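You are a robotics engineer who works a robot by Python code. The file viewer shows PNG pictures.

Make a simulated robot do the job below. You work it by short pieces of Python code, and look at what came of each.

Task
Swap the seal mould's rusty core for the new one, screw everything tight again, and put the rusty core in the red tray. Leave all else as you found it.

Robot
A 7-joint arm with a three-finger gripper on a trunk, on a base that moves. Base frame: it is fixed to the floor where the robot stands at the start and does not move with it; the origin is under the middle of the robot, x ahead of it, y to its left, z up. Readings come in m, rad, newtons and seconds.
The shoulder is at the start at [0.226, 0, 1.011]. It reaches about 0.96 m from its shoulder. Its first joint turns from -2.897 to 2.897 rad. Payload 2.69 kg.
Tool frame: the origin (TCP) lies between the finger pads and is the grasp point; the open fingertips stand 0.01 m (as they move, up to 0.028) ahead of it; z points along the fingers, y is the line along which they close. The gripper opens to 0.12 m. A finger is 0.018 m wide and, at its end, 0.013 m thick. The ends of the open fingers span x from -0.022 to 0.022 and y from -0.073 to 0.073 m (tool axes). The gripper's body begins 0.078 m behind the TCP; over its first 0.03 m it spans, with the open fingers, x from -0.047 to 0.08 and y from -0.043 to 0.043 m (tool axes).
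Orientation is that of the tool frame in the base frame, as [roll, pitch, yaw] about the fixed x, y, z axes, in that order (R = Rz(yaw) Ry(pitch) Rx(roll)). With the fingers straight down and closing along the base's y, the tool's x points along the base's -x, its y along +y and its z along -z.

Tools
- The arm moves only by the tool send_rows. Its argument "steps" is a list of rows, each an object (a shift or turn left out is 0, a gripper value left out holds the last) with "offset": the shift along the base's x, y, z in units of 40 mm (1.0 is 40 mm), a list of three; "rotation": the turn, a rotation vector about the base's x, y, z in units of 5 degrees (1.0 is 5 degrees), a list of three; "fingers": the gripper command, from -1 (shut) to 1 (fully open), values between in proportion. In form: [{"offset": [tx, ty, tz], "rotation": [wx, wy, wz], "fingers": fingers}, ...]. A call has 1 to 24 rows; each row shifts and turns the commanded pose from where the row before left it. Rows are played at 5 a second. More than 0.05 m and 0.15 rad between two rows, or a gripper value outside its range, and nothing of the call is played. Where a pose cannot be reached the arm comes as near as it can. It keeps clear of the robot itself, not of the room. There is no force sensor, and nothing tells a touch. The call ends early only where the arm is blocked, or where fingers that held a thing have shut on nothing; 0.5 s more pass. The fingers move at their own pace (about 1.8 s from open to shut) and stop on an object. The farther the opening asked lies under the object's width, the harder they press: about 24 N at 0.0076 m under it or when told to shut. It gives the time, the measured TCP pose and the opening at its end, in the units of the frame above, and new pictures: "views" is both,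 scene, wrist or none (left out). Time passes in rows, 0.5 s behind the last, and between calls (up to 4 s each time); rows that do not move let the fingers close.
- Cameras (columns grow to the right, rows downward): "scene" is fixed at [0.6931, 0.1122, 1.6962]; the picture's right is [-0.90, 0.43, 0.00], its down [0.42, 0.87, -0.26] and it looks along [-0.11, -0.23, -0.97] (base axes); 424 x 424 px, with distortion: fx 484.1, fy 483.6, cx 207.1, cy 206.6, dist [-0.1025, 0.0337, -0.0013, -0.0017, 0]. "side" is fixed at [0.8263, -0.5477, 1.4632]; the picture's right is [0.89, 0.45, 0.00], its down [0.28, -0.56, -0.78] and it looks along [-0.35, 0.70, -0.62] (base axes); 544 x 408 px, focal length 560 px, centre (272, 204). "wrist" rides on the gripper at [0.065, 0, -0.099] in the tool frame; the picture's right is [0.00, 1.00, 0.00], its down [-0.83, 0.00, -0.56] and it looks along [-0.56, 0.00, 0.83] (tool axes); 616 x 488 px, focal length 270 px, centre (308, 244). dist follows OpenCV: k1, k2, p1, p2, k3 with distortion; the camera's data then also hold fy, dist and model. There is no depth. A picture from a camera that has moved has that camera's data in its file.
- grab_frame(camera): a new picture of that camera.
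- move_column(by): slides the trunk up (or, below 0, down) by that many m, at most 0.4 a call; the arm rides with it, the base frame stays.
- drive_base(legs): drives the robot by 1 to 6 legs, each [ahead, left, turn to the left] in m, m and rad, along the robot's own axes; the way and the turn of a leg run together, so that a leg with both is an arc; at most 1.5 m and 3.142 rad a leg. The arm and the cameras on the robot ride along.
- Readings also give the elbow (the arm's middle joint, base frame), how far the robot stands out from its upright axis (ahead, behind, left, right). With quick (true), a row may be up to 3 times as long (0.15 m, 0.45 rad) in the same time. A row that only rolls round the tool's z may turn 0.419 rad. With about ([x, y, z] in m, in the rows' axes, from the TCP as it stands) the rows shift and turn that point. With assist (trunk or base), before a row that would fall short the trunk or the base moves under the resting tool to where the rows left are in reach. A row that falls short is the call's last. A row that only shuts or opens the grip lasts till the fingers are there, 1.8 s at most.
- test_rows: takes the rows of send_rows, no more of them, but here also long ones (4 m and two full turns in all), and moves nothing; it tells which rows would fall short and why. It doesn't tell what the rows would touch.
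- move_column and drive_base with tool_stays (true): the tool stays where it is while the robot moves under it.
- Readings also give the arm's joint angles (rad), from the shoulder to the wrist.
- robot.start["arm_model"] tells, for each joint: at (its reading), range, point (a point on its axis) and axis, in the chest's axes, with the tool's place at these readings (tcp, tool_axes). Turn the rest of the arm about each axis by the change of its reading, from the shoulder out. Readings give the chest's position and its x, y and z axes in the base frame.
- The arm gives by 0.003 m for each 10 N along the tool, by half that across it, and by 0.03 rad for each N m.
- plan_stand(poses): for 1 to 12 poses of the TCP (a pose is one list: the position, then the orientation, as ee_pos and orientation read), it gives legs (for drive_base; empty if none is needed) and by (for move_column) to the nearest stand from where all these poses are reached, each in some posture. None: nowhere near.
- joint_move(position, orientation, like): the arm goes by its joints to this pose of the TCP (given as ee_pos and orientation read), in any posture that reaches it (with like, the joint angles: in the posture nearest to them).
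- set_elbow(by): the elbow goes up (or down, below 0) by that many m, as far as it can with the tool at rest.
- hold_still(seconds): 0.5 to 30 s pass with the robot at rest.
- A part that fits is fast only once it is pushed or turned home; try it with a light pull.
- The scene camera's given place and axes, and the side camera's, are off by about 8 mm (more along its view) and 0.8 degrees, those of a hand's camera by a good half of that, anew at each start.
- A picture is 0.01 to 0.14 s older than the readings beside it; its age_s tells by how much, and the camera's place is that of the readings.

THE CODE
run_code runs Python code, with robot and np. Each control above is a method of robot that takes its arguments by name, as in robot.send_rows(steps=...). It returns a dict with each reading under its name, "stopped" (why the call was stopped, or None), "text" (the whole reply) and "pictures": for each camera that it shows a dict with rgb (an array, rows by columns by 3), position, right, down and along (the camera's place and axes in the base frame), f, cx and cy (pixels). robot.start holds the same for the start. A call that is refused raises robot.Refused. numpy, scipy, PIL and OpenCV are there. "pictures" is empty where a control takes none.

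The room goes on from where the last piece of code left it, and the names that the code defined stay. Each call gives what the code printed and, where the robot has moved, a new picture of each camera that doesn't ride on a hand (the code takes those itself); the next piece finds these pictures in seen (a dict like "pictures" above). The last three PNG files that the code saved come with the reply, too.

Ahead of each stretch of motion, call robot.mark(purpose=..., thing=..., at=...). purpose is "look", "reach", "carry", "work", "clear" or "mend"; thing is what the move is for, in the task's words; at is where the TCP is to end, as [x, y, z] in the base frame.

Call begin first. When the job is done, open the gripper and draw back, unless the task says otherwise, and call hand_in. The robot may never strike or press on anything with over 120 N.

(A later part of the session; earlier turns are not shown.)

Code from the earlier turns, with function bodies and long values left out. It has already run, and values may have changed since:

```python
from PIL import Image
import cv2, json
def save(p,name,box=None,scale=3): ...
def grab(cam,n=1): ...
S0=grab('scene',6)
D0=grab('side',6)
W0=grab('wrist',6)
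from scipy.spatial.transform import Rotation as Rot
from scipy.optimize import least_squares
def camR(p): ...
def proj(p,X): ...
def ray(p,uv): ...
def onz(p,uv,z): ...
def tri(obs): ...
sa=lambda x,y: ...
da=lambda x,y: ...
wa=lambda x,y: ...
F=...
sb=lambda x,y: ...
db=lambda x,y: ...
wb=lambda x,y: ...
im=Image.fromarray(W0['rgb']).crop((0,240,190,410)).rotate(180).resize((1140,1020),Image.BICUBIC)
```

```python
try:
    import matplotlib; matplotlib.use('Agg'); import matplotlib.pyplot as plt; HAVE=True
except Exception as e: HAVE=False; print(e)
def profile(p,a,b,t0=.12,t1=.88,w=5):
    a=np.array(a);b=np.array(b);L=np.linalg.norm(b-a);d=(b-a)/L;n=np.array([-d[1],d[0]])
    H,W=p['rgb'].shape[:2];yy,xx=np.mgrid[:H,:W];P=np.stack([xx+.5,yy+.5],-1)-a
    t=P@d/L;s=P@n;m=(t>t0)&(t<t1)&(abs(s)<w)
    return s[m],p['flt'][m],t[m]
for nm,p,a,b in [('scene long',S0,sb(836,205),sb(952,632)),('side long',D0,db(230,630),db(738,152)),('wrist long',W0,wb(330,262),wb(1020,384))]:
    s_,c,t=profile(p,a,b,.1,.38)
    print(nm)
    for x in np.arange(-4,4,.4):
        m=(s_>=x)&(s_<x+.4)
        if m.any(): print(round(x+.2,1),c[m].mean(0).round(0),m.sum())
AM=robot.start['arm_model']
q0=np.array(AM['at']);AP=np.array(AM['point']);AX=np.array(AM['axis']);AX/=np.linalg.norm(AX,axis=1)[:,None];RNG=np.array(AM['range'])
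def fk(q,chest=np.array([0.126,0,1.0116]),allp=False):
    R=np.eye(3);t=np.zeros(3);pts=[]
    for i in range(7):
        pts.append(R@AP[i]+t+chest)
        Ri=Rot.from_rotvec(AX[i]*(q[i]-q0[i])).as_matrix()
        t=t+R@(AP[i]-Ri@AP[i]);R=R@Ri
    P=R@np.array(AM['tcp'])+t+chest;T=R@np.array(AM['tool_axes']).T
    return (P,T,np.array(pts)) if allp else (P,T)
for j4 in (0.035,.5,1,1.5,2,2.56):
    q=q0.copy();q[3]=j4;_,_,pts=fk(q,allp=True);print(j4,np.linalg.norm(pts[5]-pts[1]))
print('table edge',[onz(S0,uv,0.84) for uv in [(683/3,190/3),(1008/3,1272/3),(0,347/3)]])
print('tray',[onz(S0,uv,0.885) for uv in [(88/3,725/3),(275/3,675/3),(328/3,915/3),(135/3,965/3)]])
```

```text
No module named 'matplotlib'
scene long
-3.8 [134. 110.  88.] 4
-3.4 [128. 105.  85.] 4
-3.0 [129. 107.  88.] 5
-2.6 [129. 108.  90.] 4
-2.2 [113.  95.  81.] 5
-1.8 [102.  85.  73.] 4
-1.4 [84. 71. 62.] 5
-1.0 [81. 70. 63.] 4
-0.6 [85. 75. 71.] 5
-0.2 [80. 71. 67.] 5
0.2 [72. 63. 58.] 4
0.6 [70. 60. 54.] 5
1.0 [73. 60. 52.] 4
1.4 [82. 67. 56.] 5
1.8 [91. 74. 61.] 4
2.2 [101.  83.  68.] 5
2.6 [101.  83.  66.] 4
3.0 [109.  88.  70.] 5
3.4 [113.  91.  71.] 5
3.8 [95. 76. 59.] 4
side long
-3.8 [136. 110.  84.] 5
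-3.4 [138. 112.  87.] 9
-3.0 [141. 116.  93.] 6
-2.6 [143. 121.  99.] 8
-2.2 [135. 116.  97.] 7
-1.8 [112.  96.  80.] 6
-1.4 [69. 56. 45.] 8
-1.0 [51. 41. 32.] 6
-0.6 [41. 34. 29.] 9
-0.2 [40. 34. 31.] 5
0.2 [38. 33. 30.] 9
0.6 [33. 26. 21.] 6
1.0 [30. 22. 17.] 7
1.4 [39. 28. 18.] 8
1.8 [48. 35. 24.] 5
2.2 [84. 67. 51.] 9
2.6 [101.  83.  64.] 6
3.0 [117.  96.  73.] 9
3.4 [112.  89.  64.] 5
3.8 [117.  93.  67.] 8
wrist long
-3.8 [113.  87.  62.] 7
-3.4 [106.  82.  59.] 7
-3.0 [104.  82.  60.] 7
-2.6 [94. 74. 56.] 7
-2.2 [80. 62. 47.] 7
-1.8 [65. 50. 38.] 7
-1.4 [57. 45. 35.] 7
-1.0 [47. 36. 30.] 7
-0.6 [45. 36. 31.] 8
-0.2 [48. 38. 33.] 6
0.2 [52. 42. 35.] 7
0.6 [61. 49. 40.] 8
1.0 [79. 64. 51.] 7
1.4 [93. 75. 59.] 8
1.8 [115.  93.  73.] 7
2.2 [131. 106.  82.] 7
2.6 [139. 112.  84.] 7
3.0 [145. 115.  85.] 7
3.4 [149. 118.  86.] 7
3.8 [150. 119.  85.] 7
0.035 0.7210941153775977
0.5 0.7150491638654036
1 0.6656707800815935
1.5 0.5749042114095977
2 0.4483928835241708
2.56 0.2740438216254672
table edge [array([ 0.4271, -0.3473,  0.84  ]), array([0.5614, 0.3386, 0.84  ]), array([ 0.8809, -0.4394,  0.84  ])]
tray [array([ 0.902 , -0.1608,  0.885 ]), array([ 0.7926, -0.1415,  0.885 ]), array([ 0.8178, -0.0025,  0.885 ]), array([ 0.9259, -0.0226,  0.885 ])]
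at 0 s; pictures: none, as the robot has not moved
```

```python
Z=np.array([0,0,1.])
ang=np.radians(-11.2); U=np.array([np.cos(ang),np.sin(ang),0]); A=np.cross(Z,U)
def Rkey(th,U=U):
    A=np.cross(Z,U);th=np.radians(th);z=U*np.sin(th)-Z*np.cos(th);x=-A;return np.array([x,np.cross(z,x),z]).T
def Rz(d): return Rot.from_euler('z',d,degrees=True).as_matrix()
def eul(R): return Rot.from_matrix(R).as_euler('xyz')
def Rof(r): return Rot.from_euler('xyz',r['orientation']).as_matrix()
G=np.array([0.5495,-0.219,0.860])
P0=np.array(robot.start['ee_pos']);R0=Rof(robot.start)
def row(P,R,P1,R1,f=None):
    d={'offset':((P1-P)/.04).tolist(),'rotation':(np.degrees(Rot.from_matrix(R1@R.T).as_rotvec())/5).tolist()}
    if f is not None:d['fingers']=float(f)
    return d
for th in (30,45,60,70):
    R=Rkey(th);P=G-R[:,2]*.02
    t=robot.test_rows(steps=[row(P0,R0,P-R[:,2]*.08,R),row(P-R[:,2]*.08,R,P,R)])
    print(th,t['text'])
    print(robot.plan_stand(poses=[list(P)+list(eul(R))])['text'])
def ik(P,R,qs,chest,w=0.002):
    def f(q):
        p,T=fk(q,chest);return np.r_[p-P,0.3*Rot.from_matrix(T@R.T).as_rotvec(),w*(q-qs)]
    r=least_squares(f,np.clip(qs,RNG[:,0]+1e-3,RNG[:,1]-1e-3),bounds=(RNG[:,0],RNG[:,1]))
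    return r.x,np.linalg.norm(r.fun[:6])
SA=np.array([.6982,-.0815,.912]);SB=np.array([.7022,.0838,.912])
def screwpose(S,psi,th):
    R=Rz(psi)@Rkey(th-90)
    tip=Rkey(th).T@(-A*.037+U*.032)+np.array([0,0,.02])
    return S-R@tip,R
for sh in [(0,0),(0,.1),(-.05,.08),(-.12,0),(0.03,.14)]:
  ch=np.array([.126+sh[0],sh[1],1.03])
  R=Rkey(60);q,e=ik(G-R[:,2]*.02,R,q0,ch);print(sh,'grasp',q,round(e,4))
  for S in (SA,SB):
    out=[]
    for psi in range(-180,180,30):
        P,R=screwpose(S,psi,60);best=None
        for j7 in(-2,2):
            qs=q0.copy();qs[6]=j7;q,e=ik(P,R,qs,ch)
            if best is None or e<best[1]:best=(q,e)
        out.append((psi,round(best[0][6],1),round(best[0][5],2),round(best[1]*1000)))
    print('  ',[tuple(map(float,o)) for o in out])
```

```text
30 every row is in reach
legs: []
by: 0.0
45 would fall short: row 1, 2 (row 1: joint 4 at its end (1 is at the shoulder); short by 0.05 m and 0.559 rad; the last pose is in reach with the trunk moved by -0.15 m; with assist the robot looks for a place from which the rows are in reach)
legs: [[-0.075, 0.0, 0.0]]
by: 0.0
60 would fall short: row 1, 2 (row 1: joint 4 at its end (1 is at the shoulder); short by 0.083 m and 0.908 rad; the last pose is in reach with the trunk moved by -0.25 m; with assist the robot looks for a place from which the rows are in reach)
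legs: [[0.0, 0.075, 0.0]]
by: 0.0
70 would fall short: row 1, 2 (row 1: joint 4 at its end (1 is at the shoulder); short by 0.102 m and 1.065 rad; the last pose is in reach with the trunk moved by -0.3 m; with assist the robot looks for a place from which the rows are in reach)
legs: [[-0.075, 0.075, 0.0]]
by: 0.0
(0, 0) grasp [-0.1614  1.7395  1.8023  2.5656  2.4438  2.0071 -0.613 ] 0.0527
   [(-180.0, -2.8, 1.5, 0.0), (-150.0, 3.0, 1.54, 0.0), (-120.0, 2.6, 1.74, 0.0), (-90.0, 2.2, 1.92, 0.0), (-60.0, 1.9, 2.01, 0.0), (-30.0, 1.5, 2.01, 0.0), (0.0, 1.0, 2.01, 0.0), (30.0, 0.6, 1.78, 0.0), (60.0, 0.2, 1.44, 0.0), (90.0, -0.8, 1.74, 0.0), (120.0, -1.4, 1.48, 0.0), (150.0, -2.1, 1.39, 0.0)]
   [(-180.0, -2.3, 1.47, 0.0), (-150.0, -2.9, 1.59, 0.0), (-120.0, 2.8, 1.62, 0.0), (-90.0, 2.5, 1.8, 0.0), (-60.0, 2.1, 1.96, 0.0), (-30.0, 1.8, 2.01, 0.0), (0.0, 1.4, 2.01, 0.0), (30.0, 0.9, 1.96, 0.0), (60.0, 0.5, 1.67, 0.0), (90.0, -0.5, 1.97, 0.0), (120.0, -1.0, 1.7, 0.0), (150.0, -1.6, 1.49, 0.0)]
(0, 0.1) grasp [-0.0098  1.7207  1.7744  2.4849  2.4577  2.0071 -0.6131] 0.0001
   [(-180.0, -2.9, 1.5, 0.0), (-150.0, 2.9, 1.59, 0.0), (-120.0, 2.5, 1.8, 0.0), (-90.0, 2.2, 1.98, 0.0), (-60.0, 1.8, 2.01, 0.0), (-30.0, 1.4, 2.01, 0.0), (0.0, 0.9, 2.01, 0.0), (30.0, 0.4, 1.73, 0.0), (60.0, 0.1, 1.35, 0.0), (90.0, -1.0, 1.6, 0.0), (120.0, -1.6, 1.37, 0.0), (150.0, -2.3, 1.35, 0.0)]
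   [(-180.0, -2.6, 1.49, 0.0), (-150.0, 3.0, 1.33, 15.0), (-120.0, 2.7, 1.69, 0.0), (-90.0, 2.3, 1.87, 0.0), (-60.0, 1.9, 2.01, 0.0), (-30.0, 1.6, 2.01, 0.0), (0.0, 1.1, 2.01, 0.0), (30.0, 0.7, 1.85, 0.0), (60.0, 0.3, 1.52, 0.0), (90.0, -0.7, 1.84, 0.0), (120.0, -1.3, 1.57, 0.0), (150.0, -1.9, 1.42, 0.0)]
(-0.05, 0.08) grasp [-0.2135  1.5512  1.7118  2.4723  2.6572  1.9573 -0.3304] 0.0001
   [(-180.0, -2.8, 1.45, 0.0), (-150.0, 3.0, 1.54, 0.0), (-120.0, 2.6, 1.76, 0.0), (-90.0, 2.3, 1.96, 0.0), (-60.0, 2.0, 2.01, 0.0), (-30.0, 1.7, 2.01, 0.0), (0.0, 1.2, 2.01, 0.0), (30.0, 0.5, 1.89, 0.0), (60.0, 0.1, 1.48, 0.0), (90.0, -0.8, 1.63, 0.0), (120.0, -1.5, 1.38, 0.0), (150.0, -2.2, 1.32, 0.0)]
   [(-180.0, -2.5, 1.42, 0.0), (-150.0, -3.0, 1.25, 13.0), (-120.0, 2.8, 1.64, 0.0), (-90.0, 2.4, 1.85, 0.0), (-60.0, 2.1, 2.01, 0.0), (-30.0, 1.8, 2.01, 0.0), (0.0, 1.4, 2.01, 0.0), (30.0, 0.8, 2.0, 0.0), (60.0, 0.3, 1.67, 0.0), (90.0, -0.6, 1.83, 0.0), (120.0, -1.1, 1.56, 0.0), (150.0, -1.8, 1.38, 0.0)]
(-0.12, 0) grasp [-0.6093  1.4393  1.6822  2.5119  2.7854  1.7128 -0.0344] 0.0001
   [(-180.0, -2.5, 1.37, 0.0), (-150.0, -3.0, 1.71, 0.0), (-120.0, 2.8, 1.67, 0.0), (-90.0, 2.6, 1.88, 0.0), (-60.0, 2.4, 2.01, 0.0), (-30.0, 2.0, 2.01, 17.0), (0.0, 1.5, 2.01, 23.0), (30.0, 1.0, 2.01, 1.0), (60.0, 0.2, 1.77, 0.0), (90.0, -0.6, 1.72, 0.0), (120.0, -1.2, 1.45, 0.0), (150.0, -1.9, 1.29, 0.0)]
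   [(-180.0, -2.2, 1.33, 0.0), (-150.0, -2.8, 1.46, 0.0), (-120.0, 3.0, 1.44, 6.0), (-90.0, 2.7, 1.76, 0.0), (-60.0, 2.5, 1.97, 0.0), (-30.0, 2.3, 2.01, 6.0), (0.0, 1.8, 2.01, 27.0), (30.0, 1.3, 2.01, 19.0), (60.0, 0.5, 2.01, 0.0), (90.0, -0.2, 1.89, 0.0), (120.0, -0.8, 1.61, 0.0), (150.0, -1.5, 1.37, 0.0)]
(0.03, 0.14) grasp [ 0.1812  1.7965  1.8045  2.3959  2.3261  2.007  -0.7392] 0.0001
   [(-180.0, -3.0, 1.24, 14.0), (-150.0, 2.8, 1.64, 0.0), (-120.0, 2.4, 1.84, 0.0), (-90.0, 2.1, 2.01, 0.0), (-60.0, 1.7, 2.01, 0.0), (-30.0, 1.3, 2.01, 0.0), (0.0, 0.8, 1.95, 0.0), (30.0, 0.4, 1.64, 0.0), (60.0, -0.6, 1.82, 0.0), (90.0, -1.1, 1.54, 0.0), (120.0, -1.8, 1.34, 0.0), (150.0, -2.5, 1.37, 0.0)]
   [(-180.0, -2.8, 1.52, 0.0), (-150.0, 3.0, 1.56, 0.0), (-120.0, 2.5, 1.74, 0.0), (-90.0, 2.2, 1.91, 0.0), (-60.0, 1.8, 2.01, 0.0), (-30.0, 1.4, 2.01, 0.0), (0.0, 1.0, 1.97, 0.0), (30.0, 0.6, 1.74, 0.0), (60.0, 0.2, 1.44, 0.0), (90.0, -0.8, 1.79, 0.0), (120.0, -1.4, 1.54, 0.0), (150.0, -2.1, 1.43, 0.0)]
at 0 s; pictures: scene, side
```

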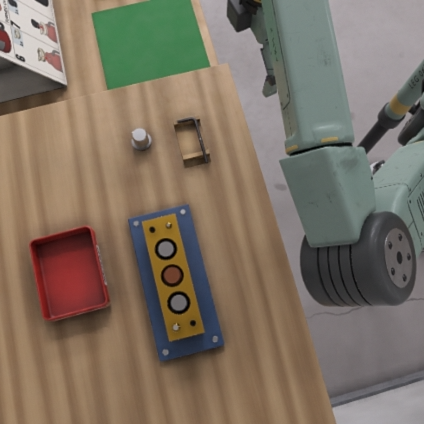

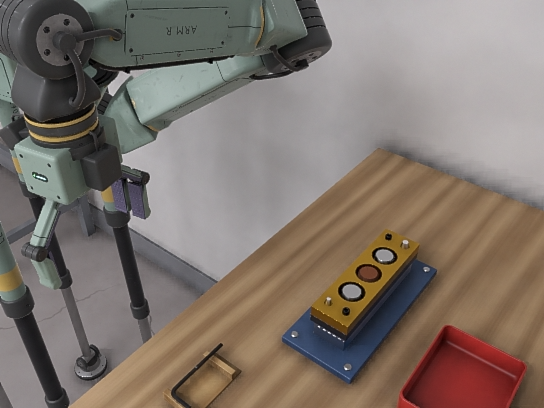

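```python
from scipy.spatial.transform import Slerp
class St: pass
st=St(); st.P=P0.copy(); st.R=R0.copy(); st.r=robot.start; st.f=1.0
LOG=[]
def fw(w): return float(np.clip(w/0.06-1,-1,1))
def play(poses,f=None,verbose=True,**kw):
    """poses: list of (P,R[,f]) absolute commanded poses"""
    r=None
    for i in range(0,len(poses),24):
        rows=[];P,R=st.P,st.R
        for p in poses[i:i+24]:
            ff=p[2] if len(p)>2 else f
            rows.append(row(P,R,p[0],p[1],ff));P,R=p[0],p[1]
            if ff is not None: st.f=ff
        r=robot.send_rows(steps=rows,**kw)
        st.P,st.R,st.r=np.array(P),np.array(R),r
        e=np.array(r['ee_pos'])-st.P;er=np.degrees(Rot.from_matrix(Rof(r)@st.R.T).as_rotvec())
        LOG.append((st.P,st.R,r))
        if verbose or r['stopped']: print('t',r['time_s'],'pos',r['ee_pos'],'err mm',(e*1000).round(1),'deg',er.round(2),'w',r['width'],'q',r['joint angles'],'stop',r['stopped'])
        if r['stopped']: print(r['text']);break
    return r
def seg(P,R,P1,R1,v=.035,w=.13,nmin=1,ease=True):
    P1=np.array(P1,float);rv=Rot.from_matrix(R1@R.T).as_rotvec()
    m=max(np.linalg.norm(P1-P)/v,np.linalg.norm(rv)/w)
    n=max(nmin,int(np.ceil(m+(1 if ease and m>1 else 0))))
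    wts=np.ones(n)
    if ease and m>1: wts[0]=wts[-1]=.5
    s=np.cumsum(wts)/wts.sum()
    return [(P+(P1-P)*t,Rot.from_rotvec(rv*t).as_matrix()@R) for t in s]
def go(P1,R1=None,f=None,v=.035,w=.13,nmin=1,**kw):
    return play(seg(st.P,st.R,P1,st.R if R1 is None else R1,v,w,nmin),f,**kw)
V={}
def look(name,n=5):
    rs=[robot.grab_frame(camera='wrist') for i in range(n+1)][1:]
    ps=[r['pictures']['wrist'] for r in rs]
    p=dict(ps[-1]);a=np.mean([q['rgb'].astype(float) for q in ps],0);p['rgb']=a.round().astype(np.uint8);p['flt']=a
    p['P']=np.array(st.r['ee_pos']);p['R']=Rof(st.r);p['Pc']=st.P.copy();p['Rc']=st.R.copy();p['r']=st.r
    V[name]=p
    print(name,'cam in tool',p['R'].T@(p['position']-p['P']),np.degrees(Rot.from_matrix(p['R'].T@camR(p)).as_rotvec()))
    return p
W0.update(P=P0,R=R0,Pc=P0,Rc=R0,r=robot.start);V['w0']=W0
print(R0.T@(W0['position']-P0),np.degrees(Rot.from_matrix(R0.T@camR(W0)).as_rotvec()))
R1=Rkey(25);P1=G-R1[:,2]*.075
robot.mark(purpose='reach',thing='hex key',at=list(G-Rkey(45)[:,2]*.02))
ps=seg(st.P,st.R,P1,R1,ease=False);print(len(ps))
Pm,Rm=ps[len(ps)//2]
go(Pm,Rm,f=fw(.03));look('w1')
go(P1,R1);look('w2')
print(st.r['text'])
save(V['w1'],'a.png',(0,0,616,400),2.5);save(V['w2'],'b.png',(0,0,616,400),2.5)
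```

```text
[ 0.066  -0.0004 -0.0978] [-26.5435 -26.4739  86.9465]
12
t 2.1 pos [0.4872, -0.2189, 0.9808] err mm [-1.2 -0.4 -2. ] deg [-0.3   0.11 -0.01] w 0.0303 q [-0.579, 1.916, 1.033, 2.349, 1.213, 1.628, 0.466] stop None
w1 cam in tool [ 0.0652 -0.0002 -0.1005] [-26.5608 -26.3778  86.8005]
t 3.8 pos [0.5177, -0.2132, 0.9267] err mm [-0.7 -0.4 -1.3] deg [-0.14  0.19 -0.16] w 0.0303 q [-0.576, 1.93, 1.213, 2.473, 1.503, 1.576, -0.19] stop None
w2 cam in tool [ 0.0664  0.0003 -0.1003] [-26.4508 -26.5036  86.9453]
time_s: 3.8
ee_pos: [0.5177, -0.2132, 0.9267]
orientation: [-2.708, -0.003, -1.769]
width: 0.0303
joint angles: [-0.576, 1.93, 1.213, 2.473, 1.503, 1.576, -0.19]
elbow: [0.5246, 0.1517, 1.1492]
joints allow a turn about the tool's z of: [3.142, -2.793]
trunk travel left (down, up): [-0.588, 0.025]
robot x, y, heading: [0.0015, -0.003, -0.001]
stands out: [0.599, 0.306, 0.306, 0.306]
chest position: [0.1262, -0.0001, 1.0115]
chest axes: [[1.0, 0.0, 0.0], [0.0, 1.0, -0.0001], [0.0, 0.0001, 1.0]]
at 4 s; pictures: scene, side, a.png, b.png
```

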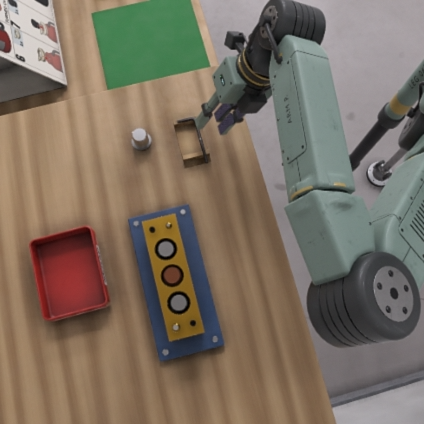

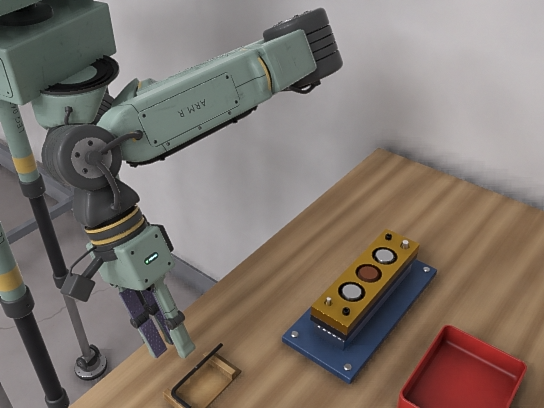

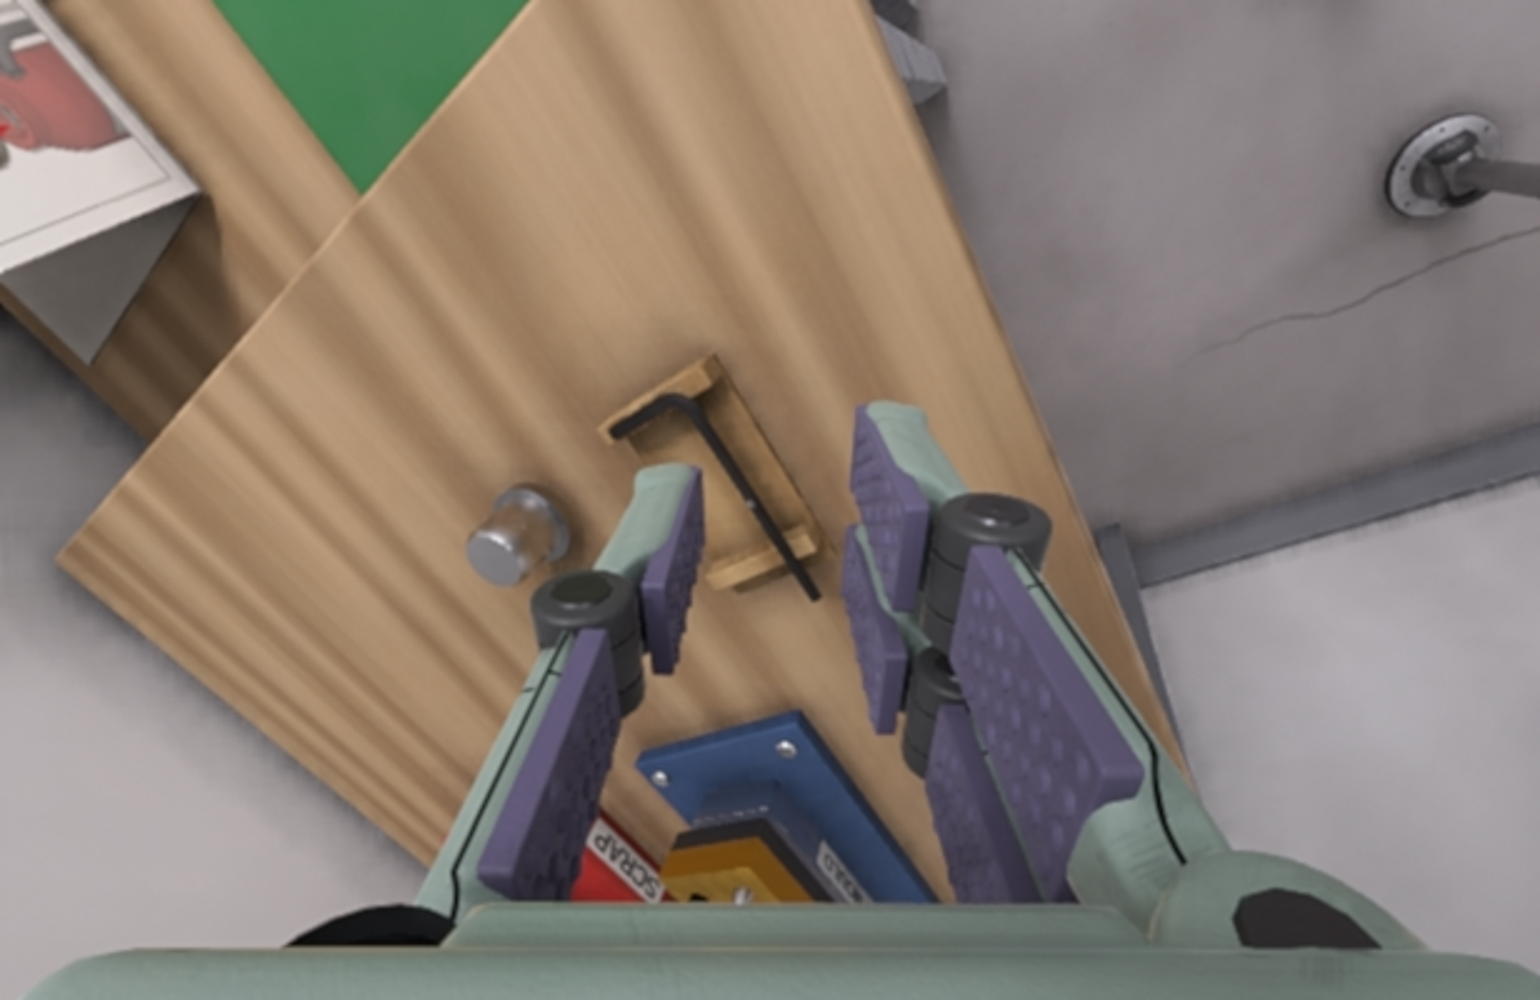

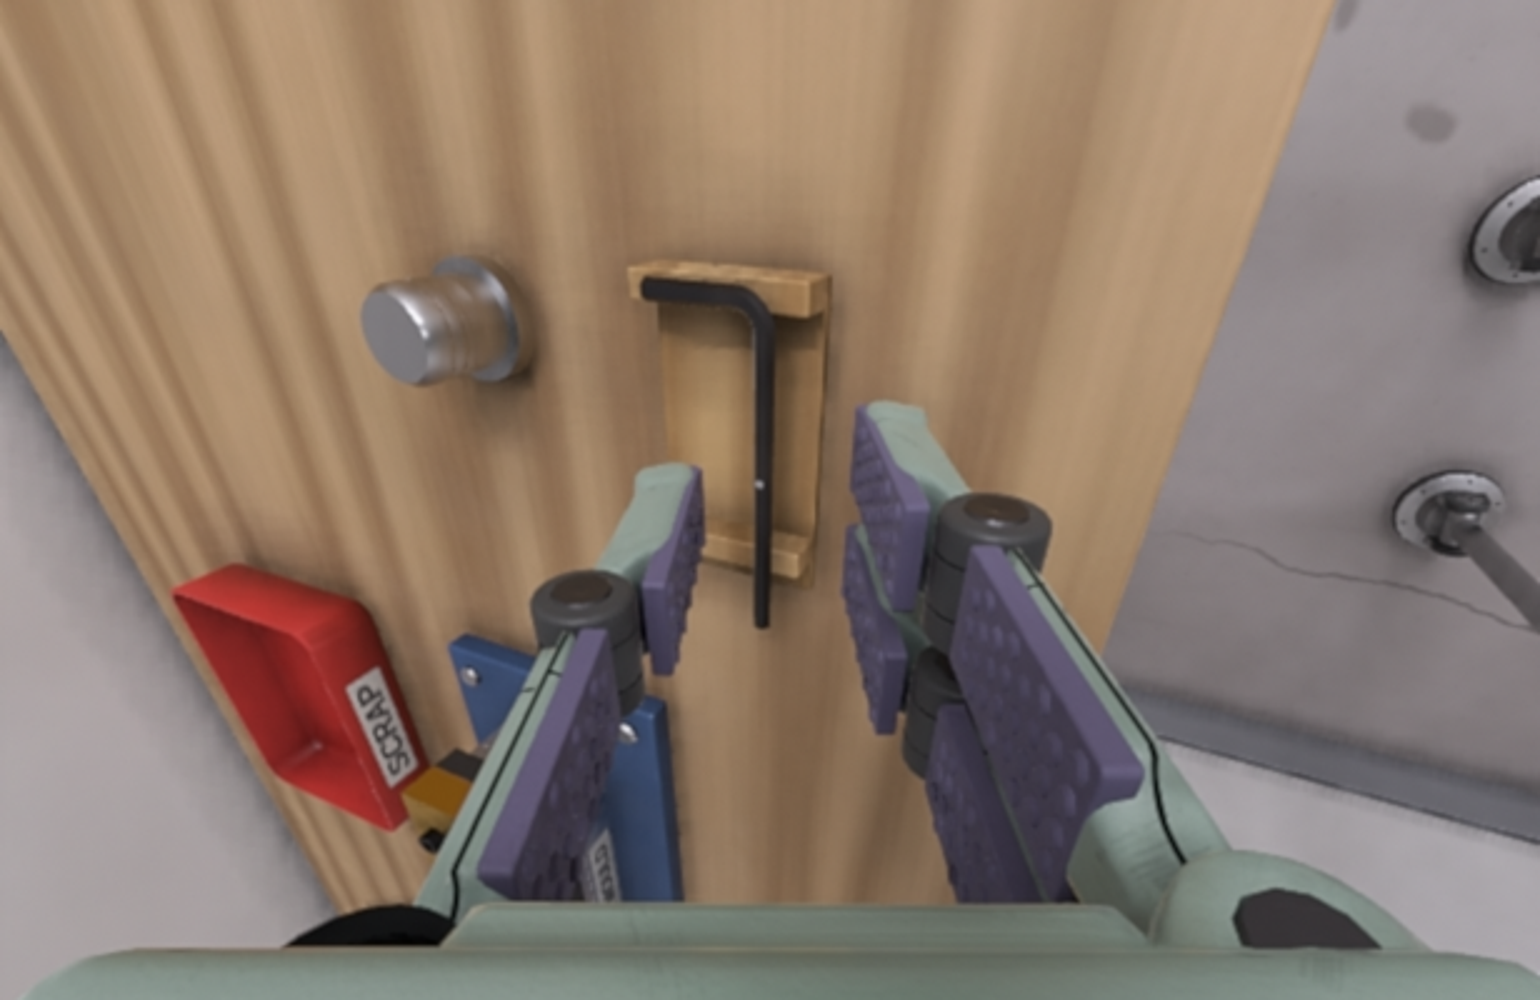

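```python
def zoom(p,name,box,scale,gain=1,gamma=1,pts=None,lines=None,off=0):
    a=p['flt'] if 'flt' in p else p['rgb'].astype(float)
    x0,y0,x1,y1=box;a=a[y0:y1,x0:x1].astype(np.float32)
    a=cv2.resize(a,None,fx=scale,fy=scale,interpolation=cv2.INTER_CUBIC)
    a=(np.clip((a-off)*gain/255,0,1)**gamma*255).astype(np.uint8)
    a=np.ascontiguousarray(a)
    if pts is not None:
        for u,v in pts: cv2.drawMarker(a,(int((u-x0)*scale),int((v-y0)*scale)),(255,0,0),cv2.MARKER_CROSS,14,1)
    if lines is not None:
        for L in lines: cv2.polylines(a,[((np.array(L)-[x0,y0])*scale).round().astype(np.int32)],False,(0,255,0),1,cv2.LINE_AA)
    if name: Image.fromarray(a).save(name)
    return a
zoom(V['w2'],'a.png',(245,100,340,260),9,gain=3)
zoom(V['w1'],'b.png',(230,135,340,245),11,gain=3)
```

```text
at 4 s; pictures: a.png, b.png
```

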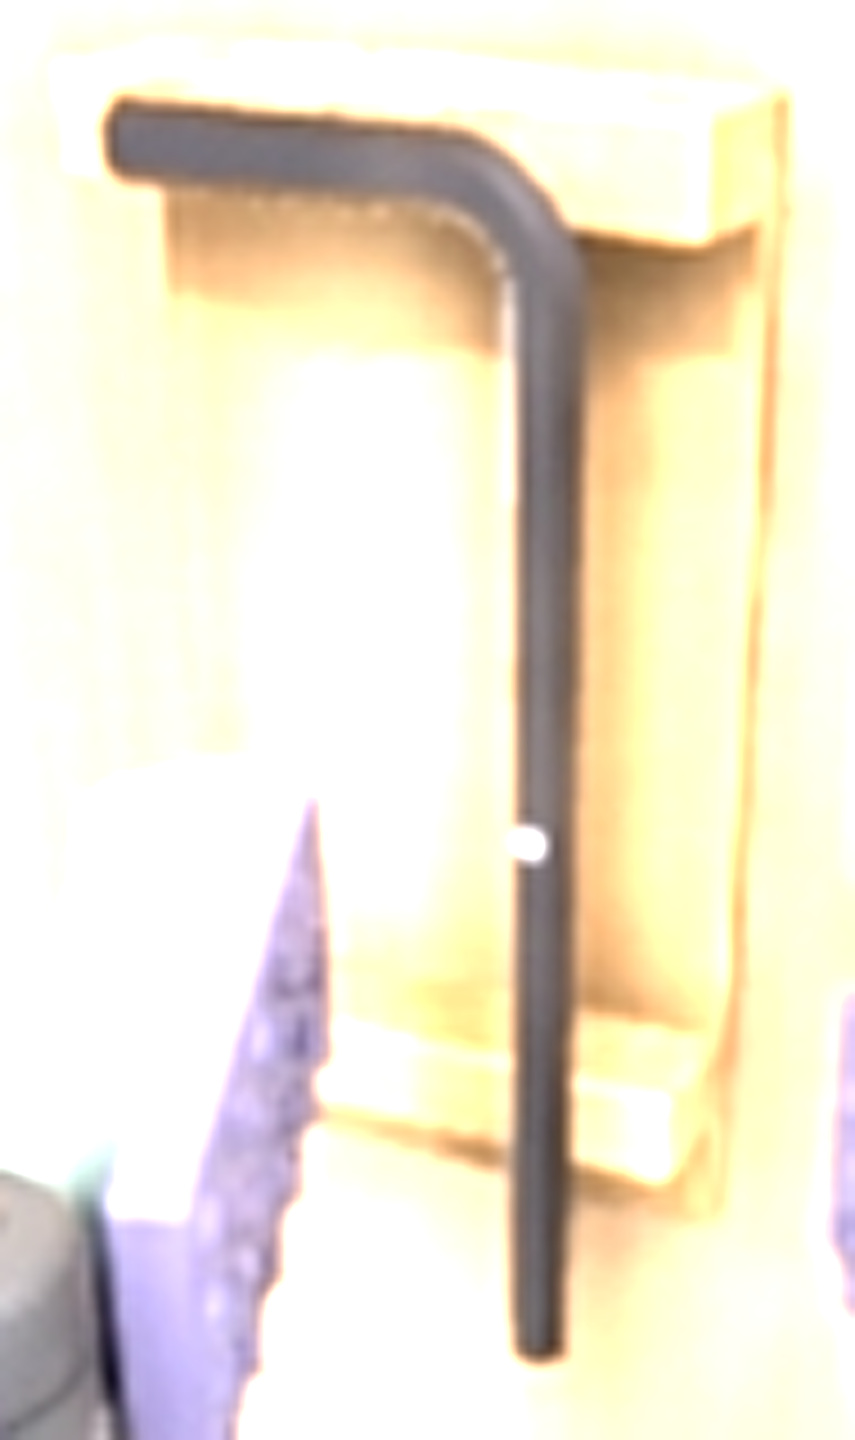

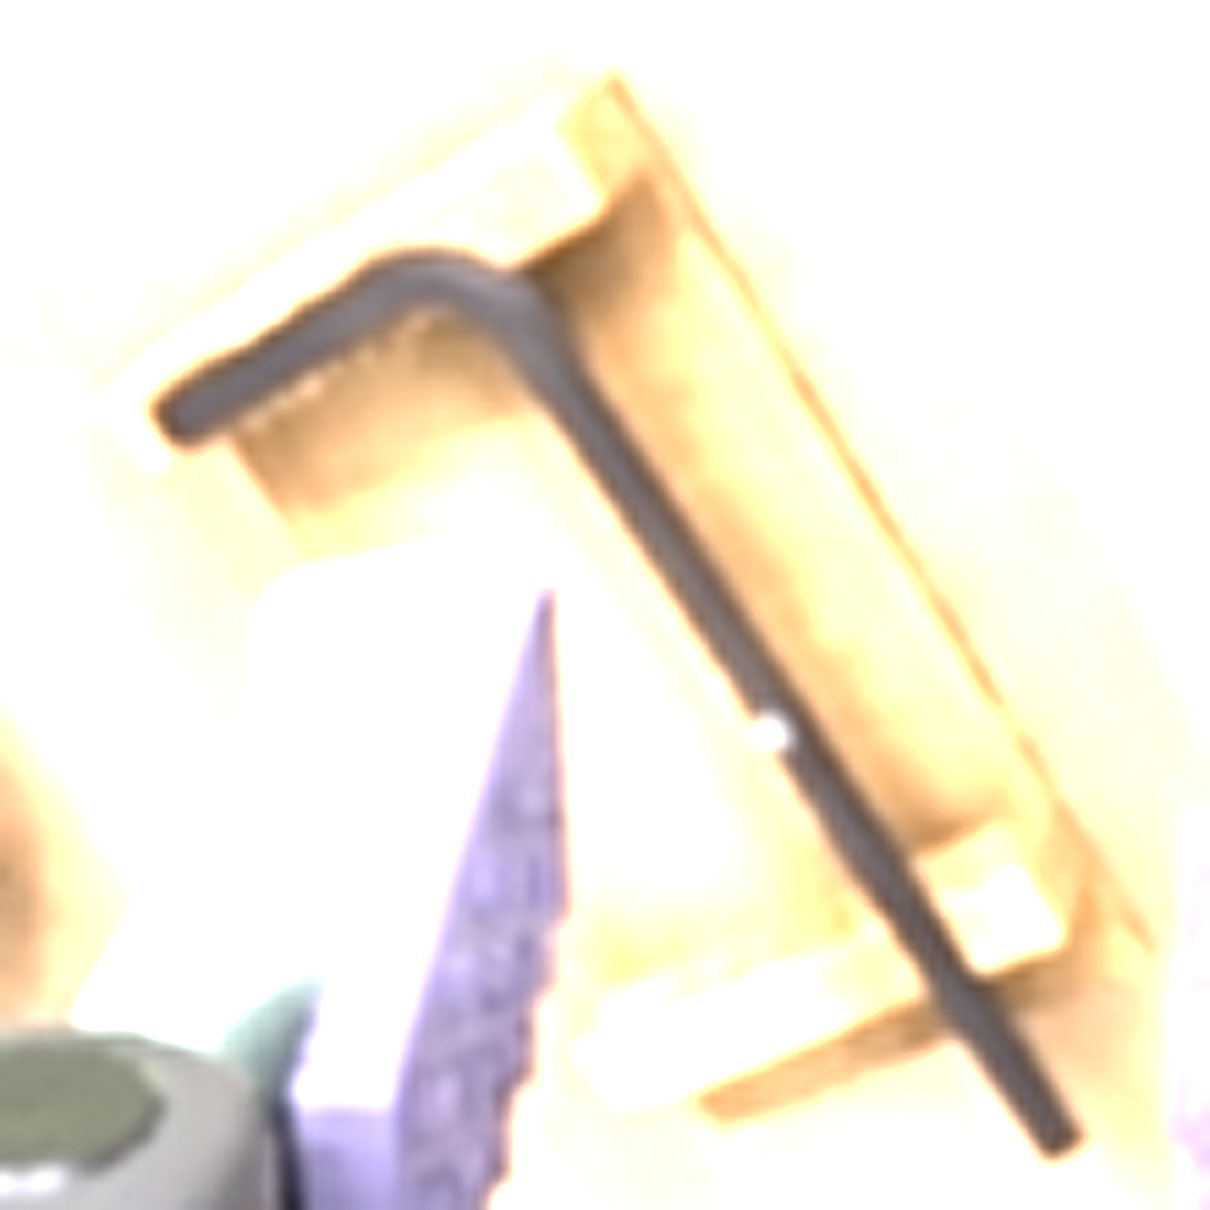

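```python
zoom(V['w2'],'a.png',(135,90,345,305),6)
zoom(V['w1'],'b.png',(175,130,355,365),6)
S1=grab('scene',5);D1=grab('side',5)
zoom(D1,'c.png',(100,270,255,408),8)
```

```text
scene noise 1.082570978069548
side noise 1.0811398808255743
at 4 s; pictures: a.png, b.png, c.png
```

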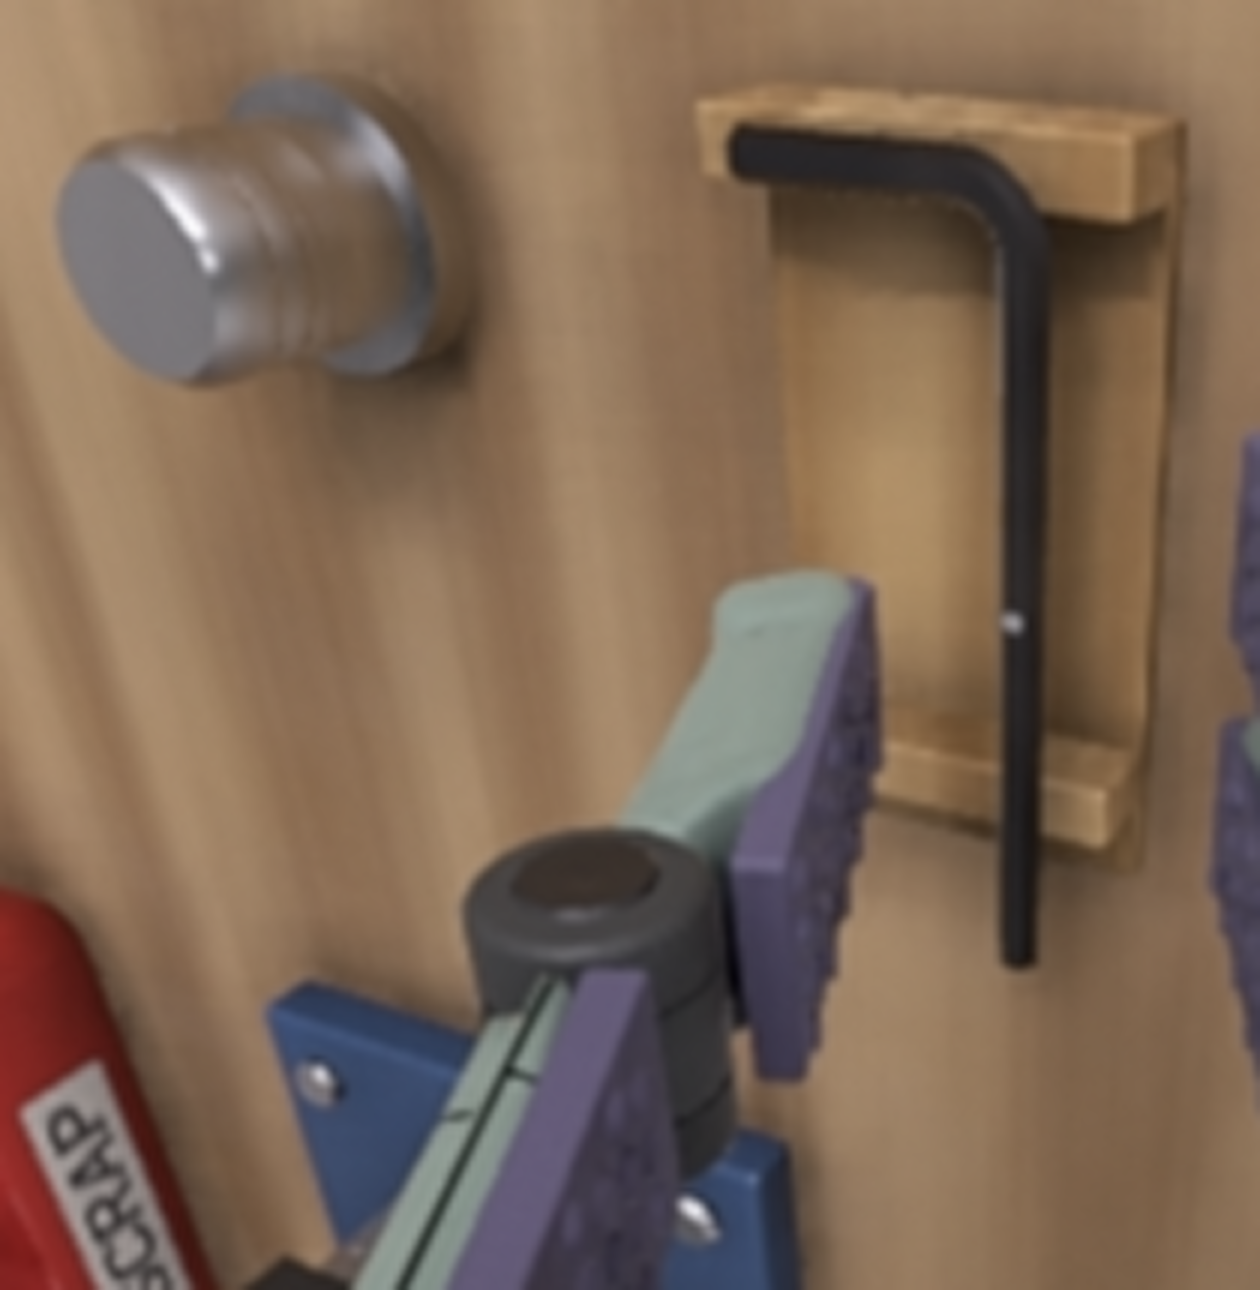

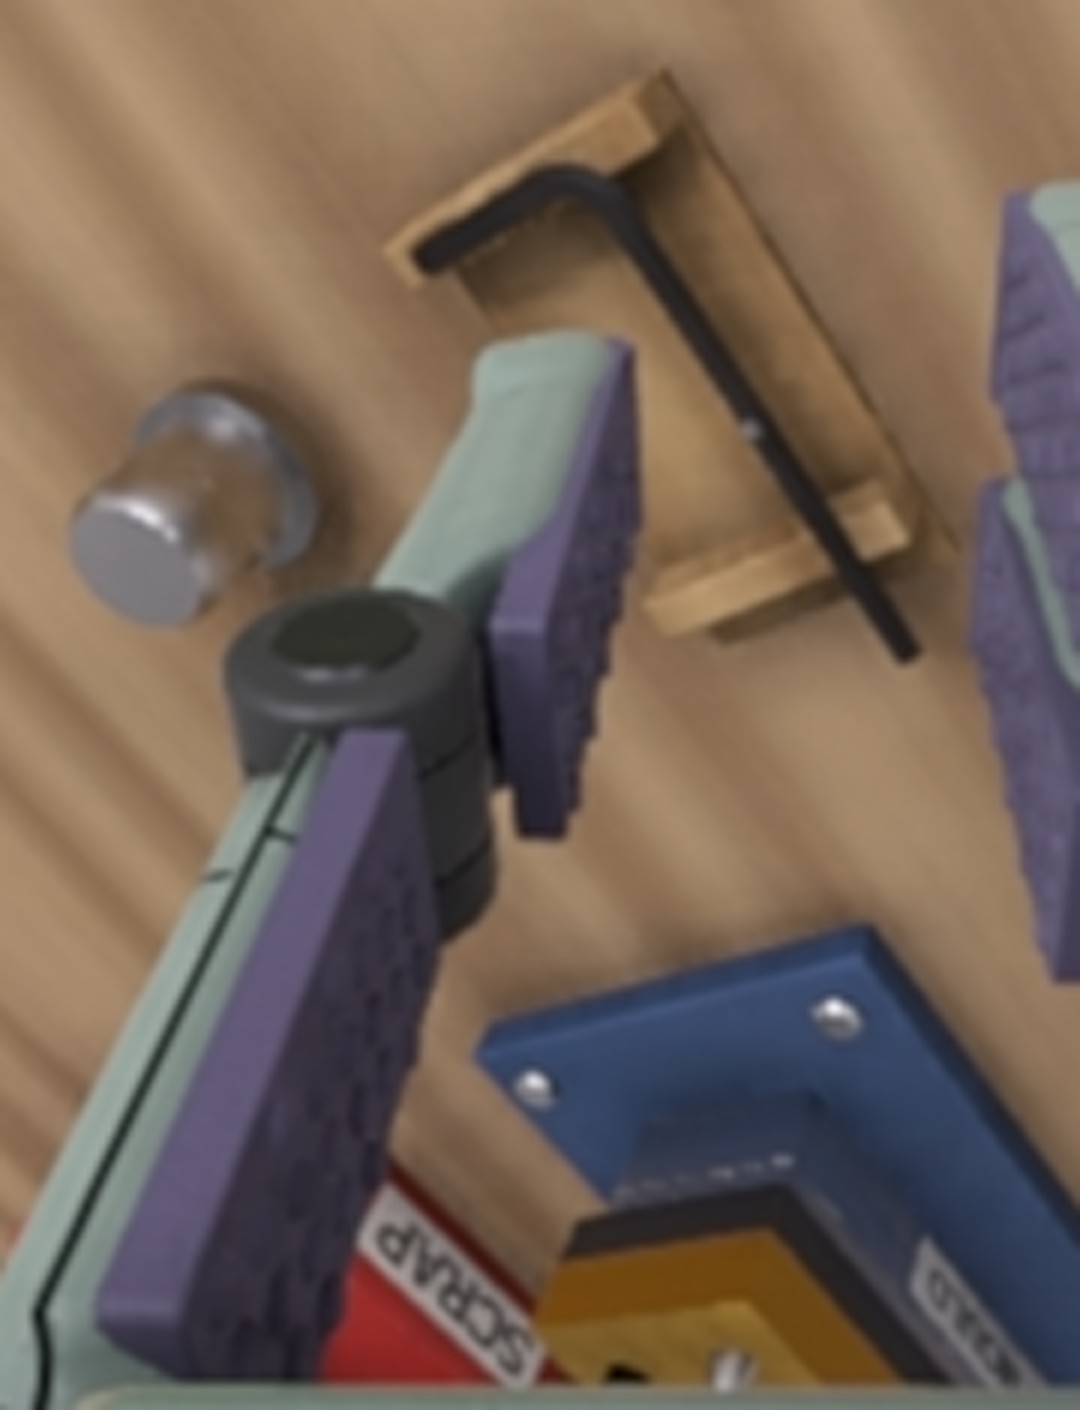

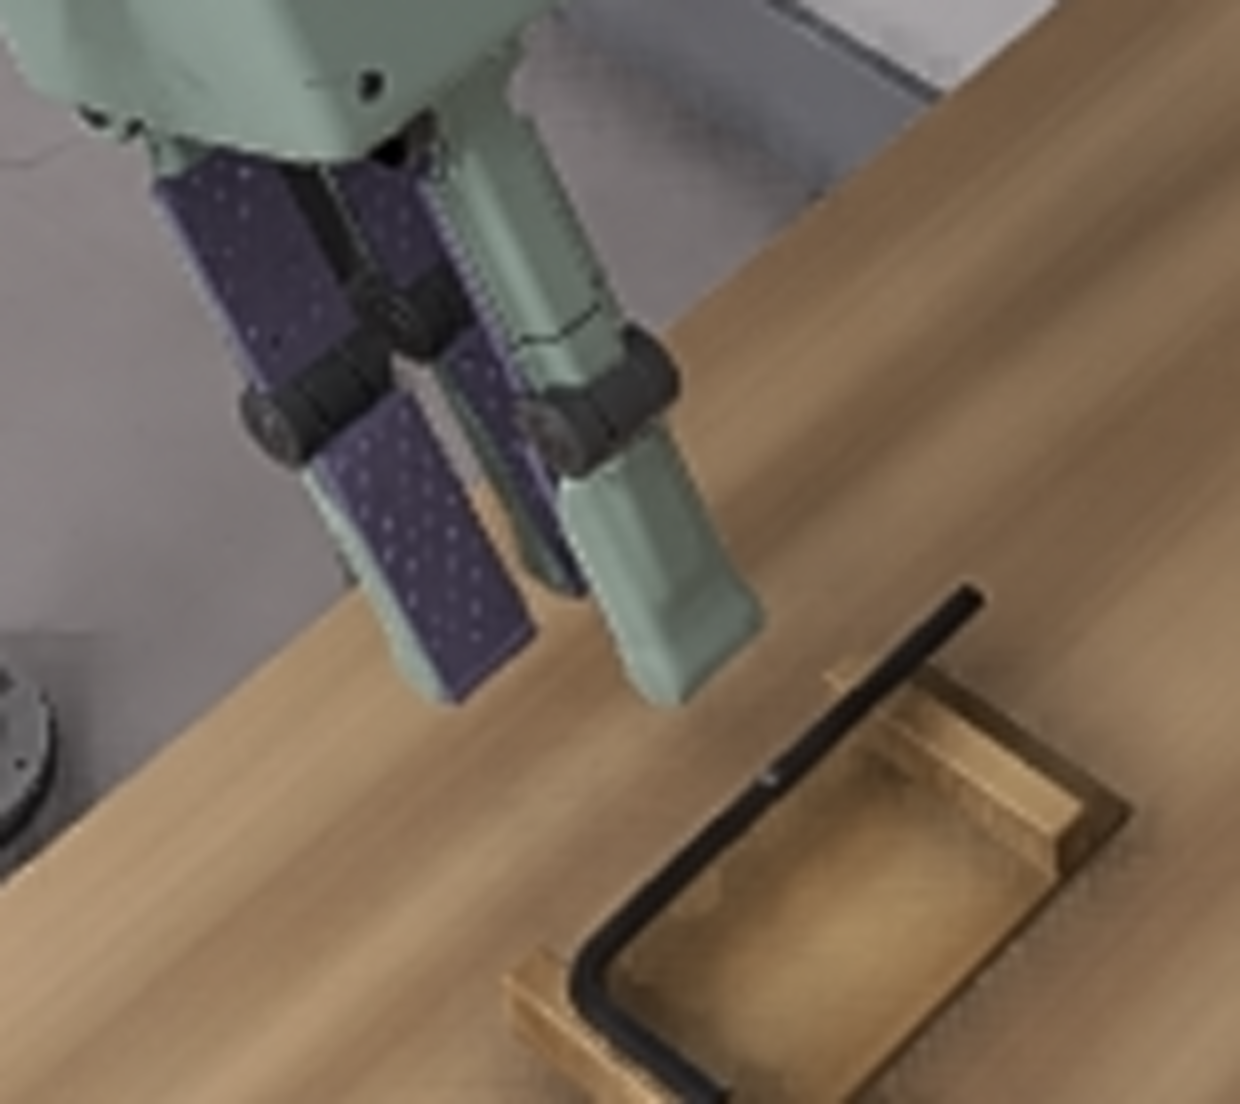

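```python
zoom(V['w2'],'a.png',(240,150,400,305),8,gain=1.4)
zoom(V['w0'],'b.png',(415,165,545,335),7,gain=1.4)
zoom(V['w0'],'c.png',(95,190,200,310),9,gain=1.4)
```

```text
at 4 s; pictures: a.png, b.png, c.png
```

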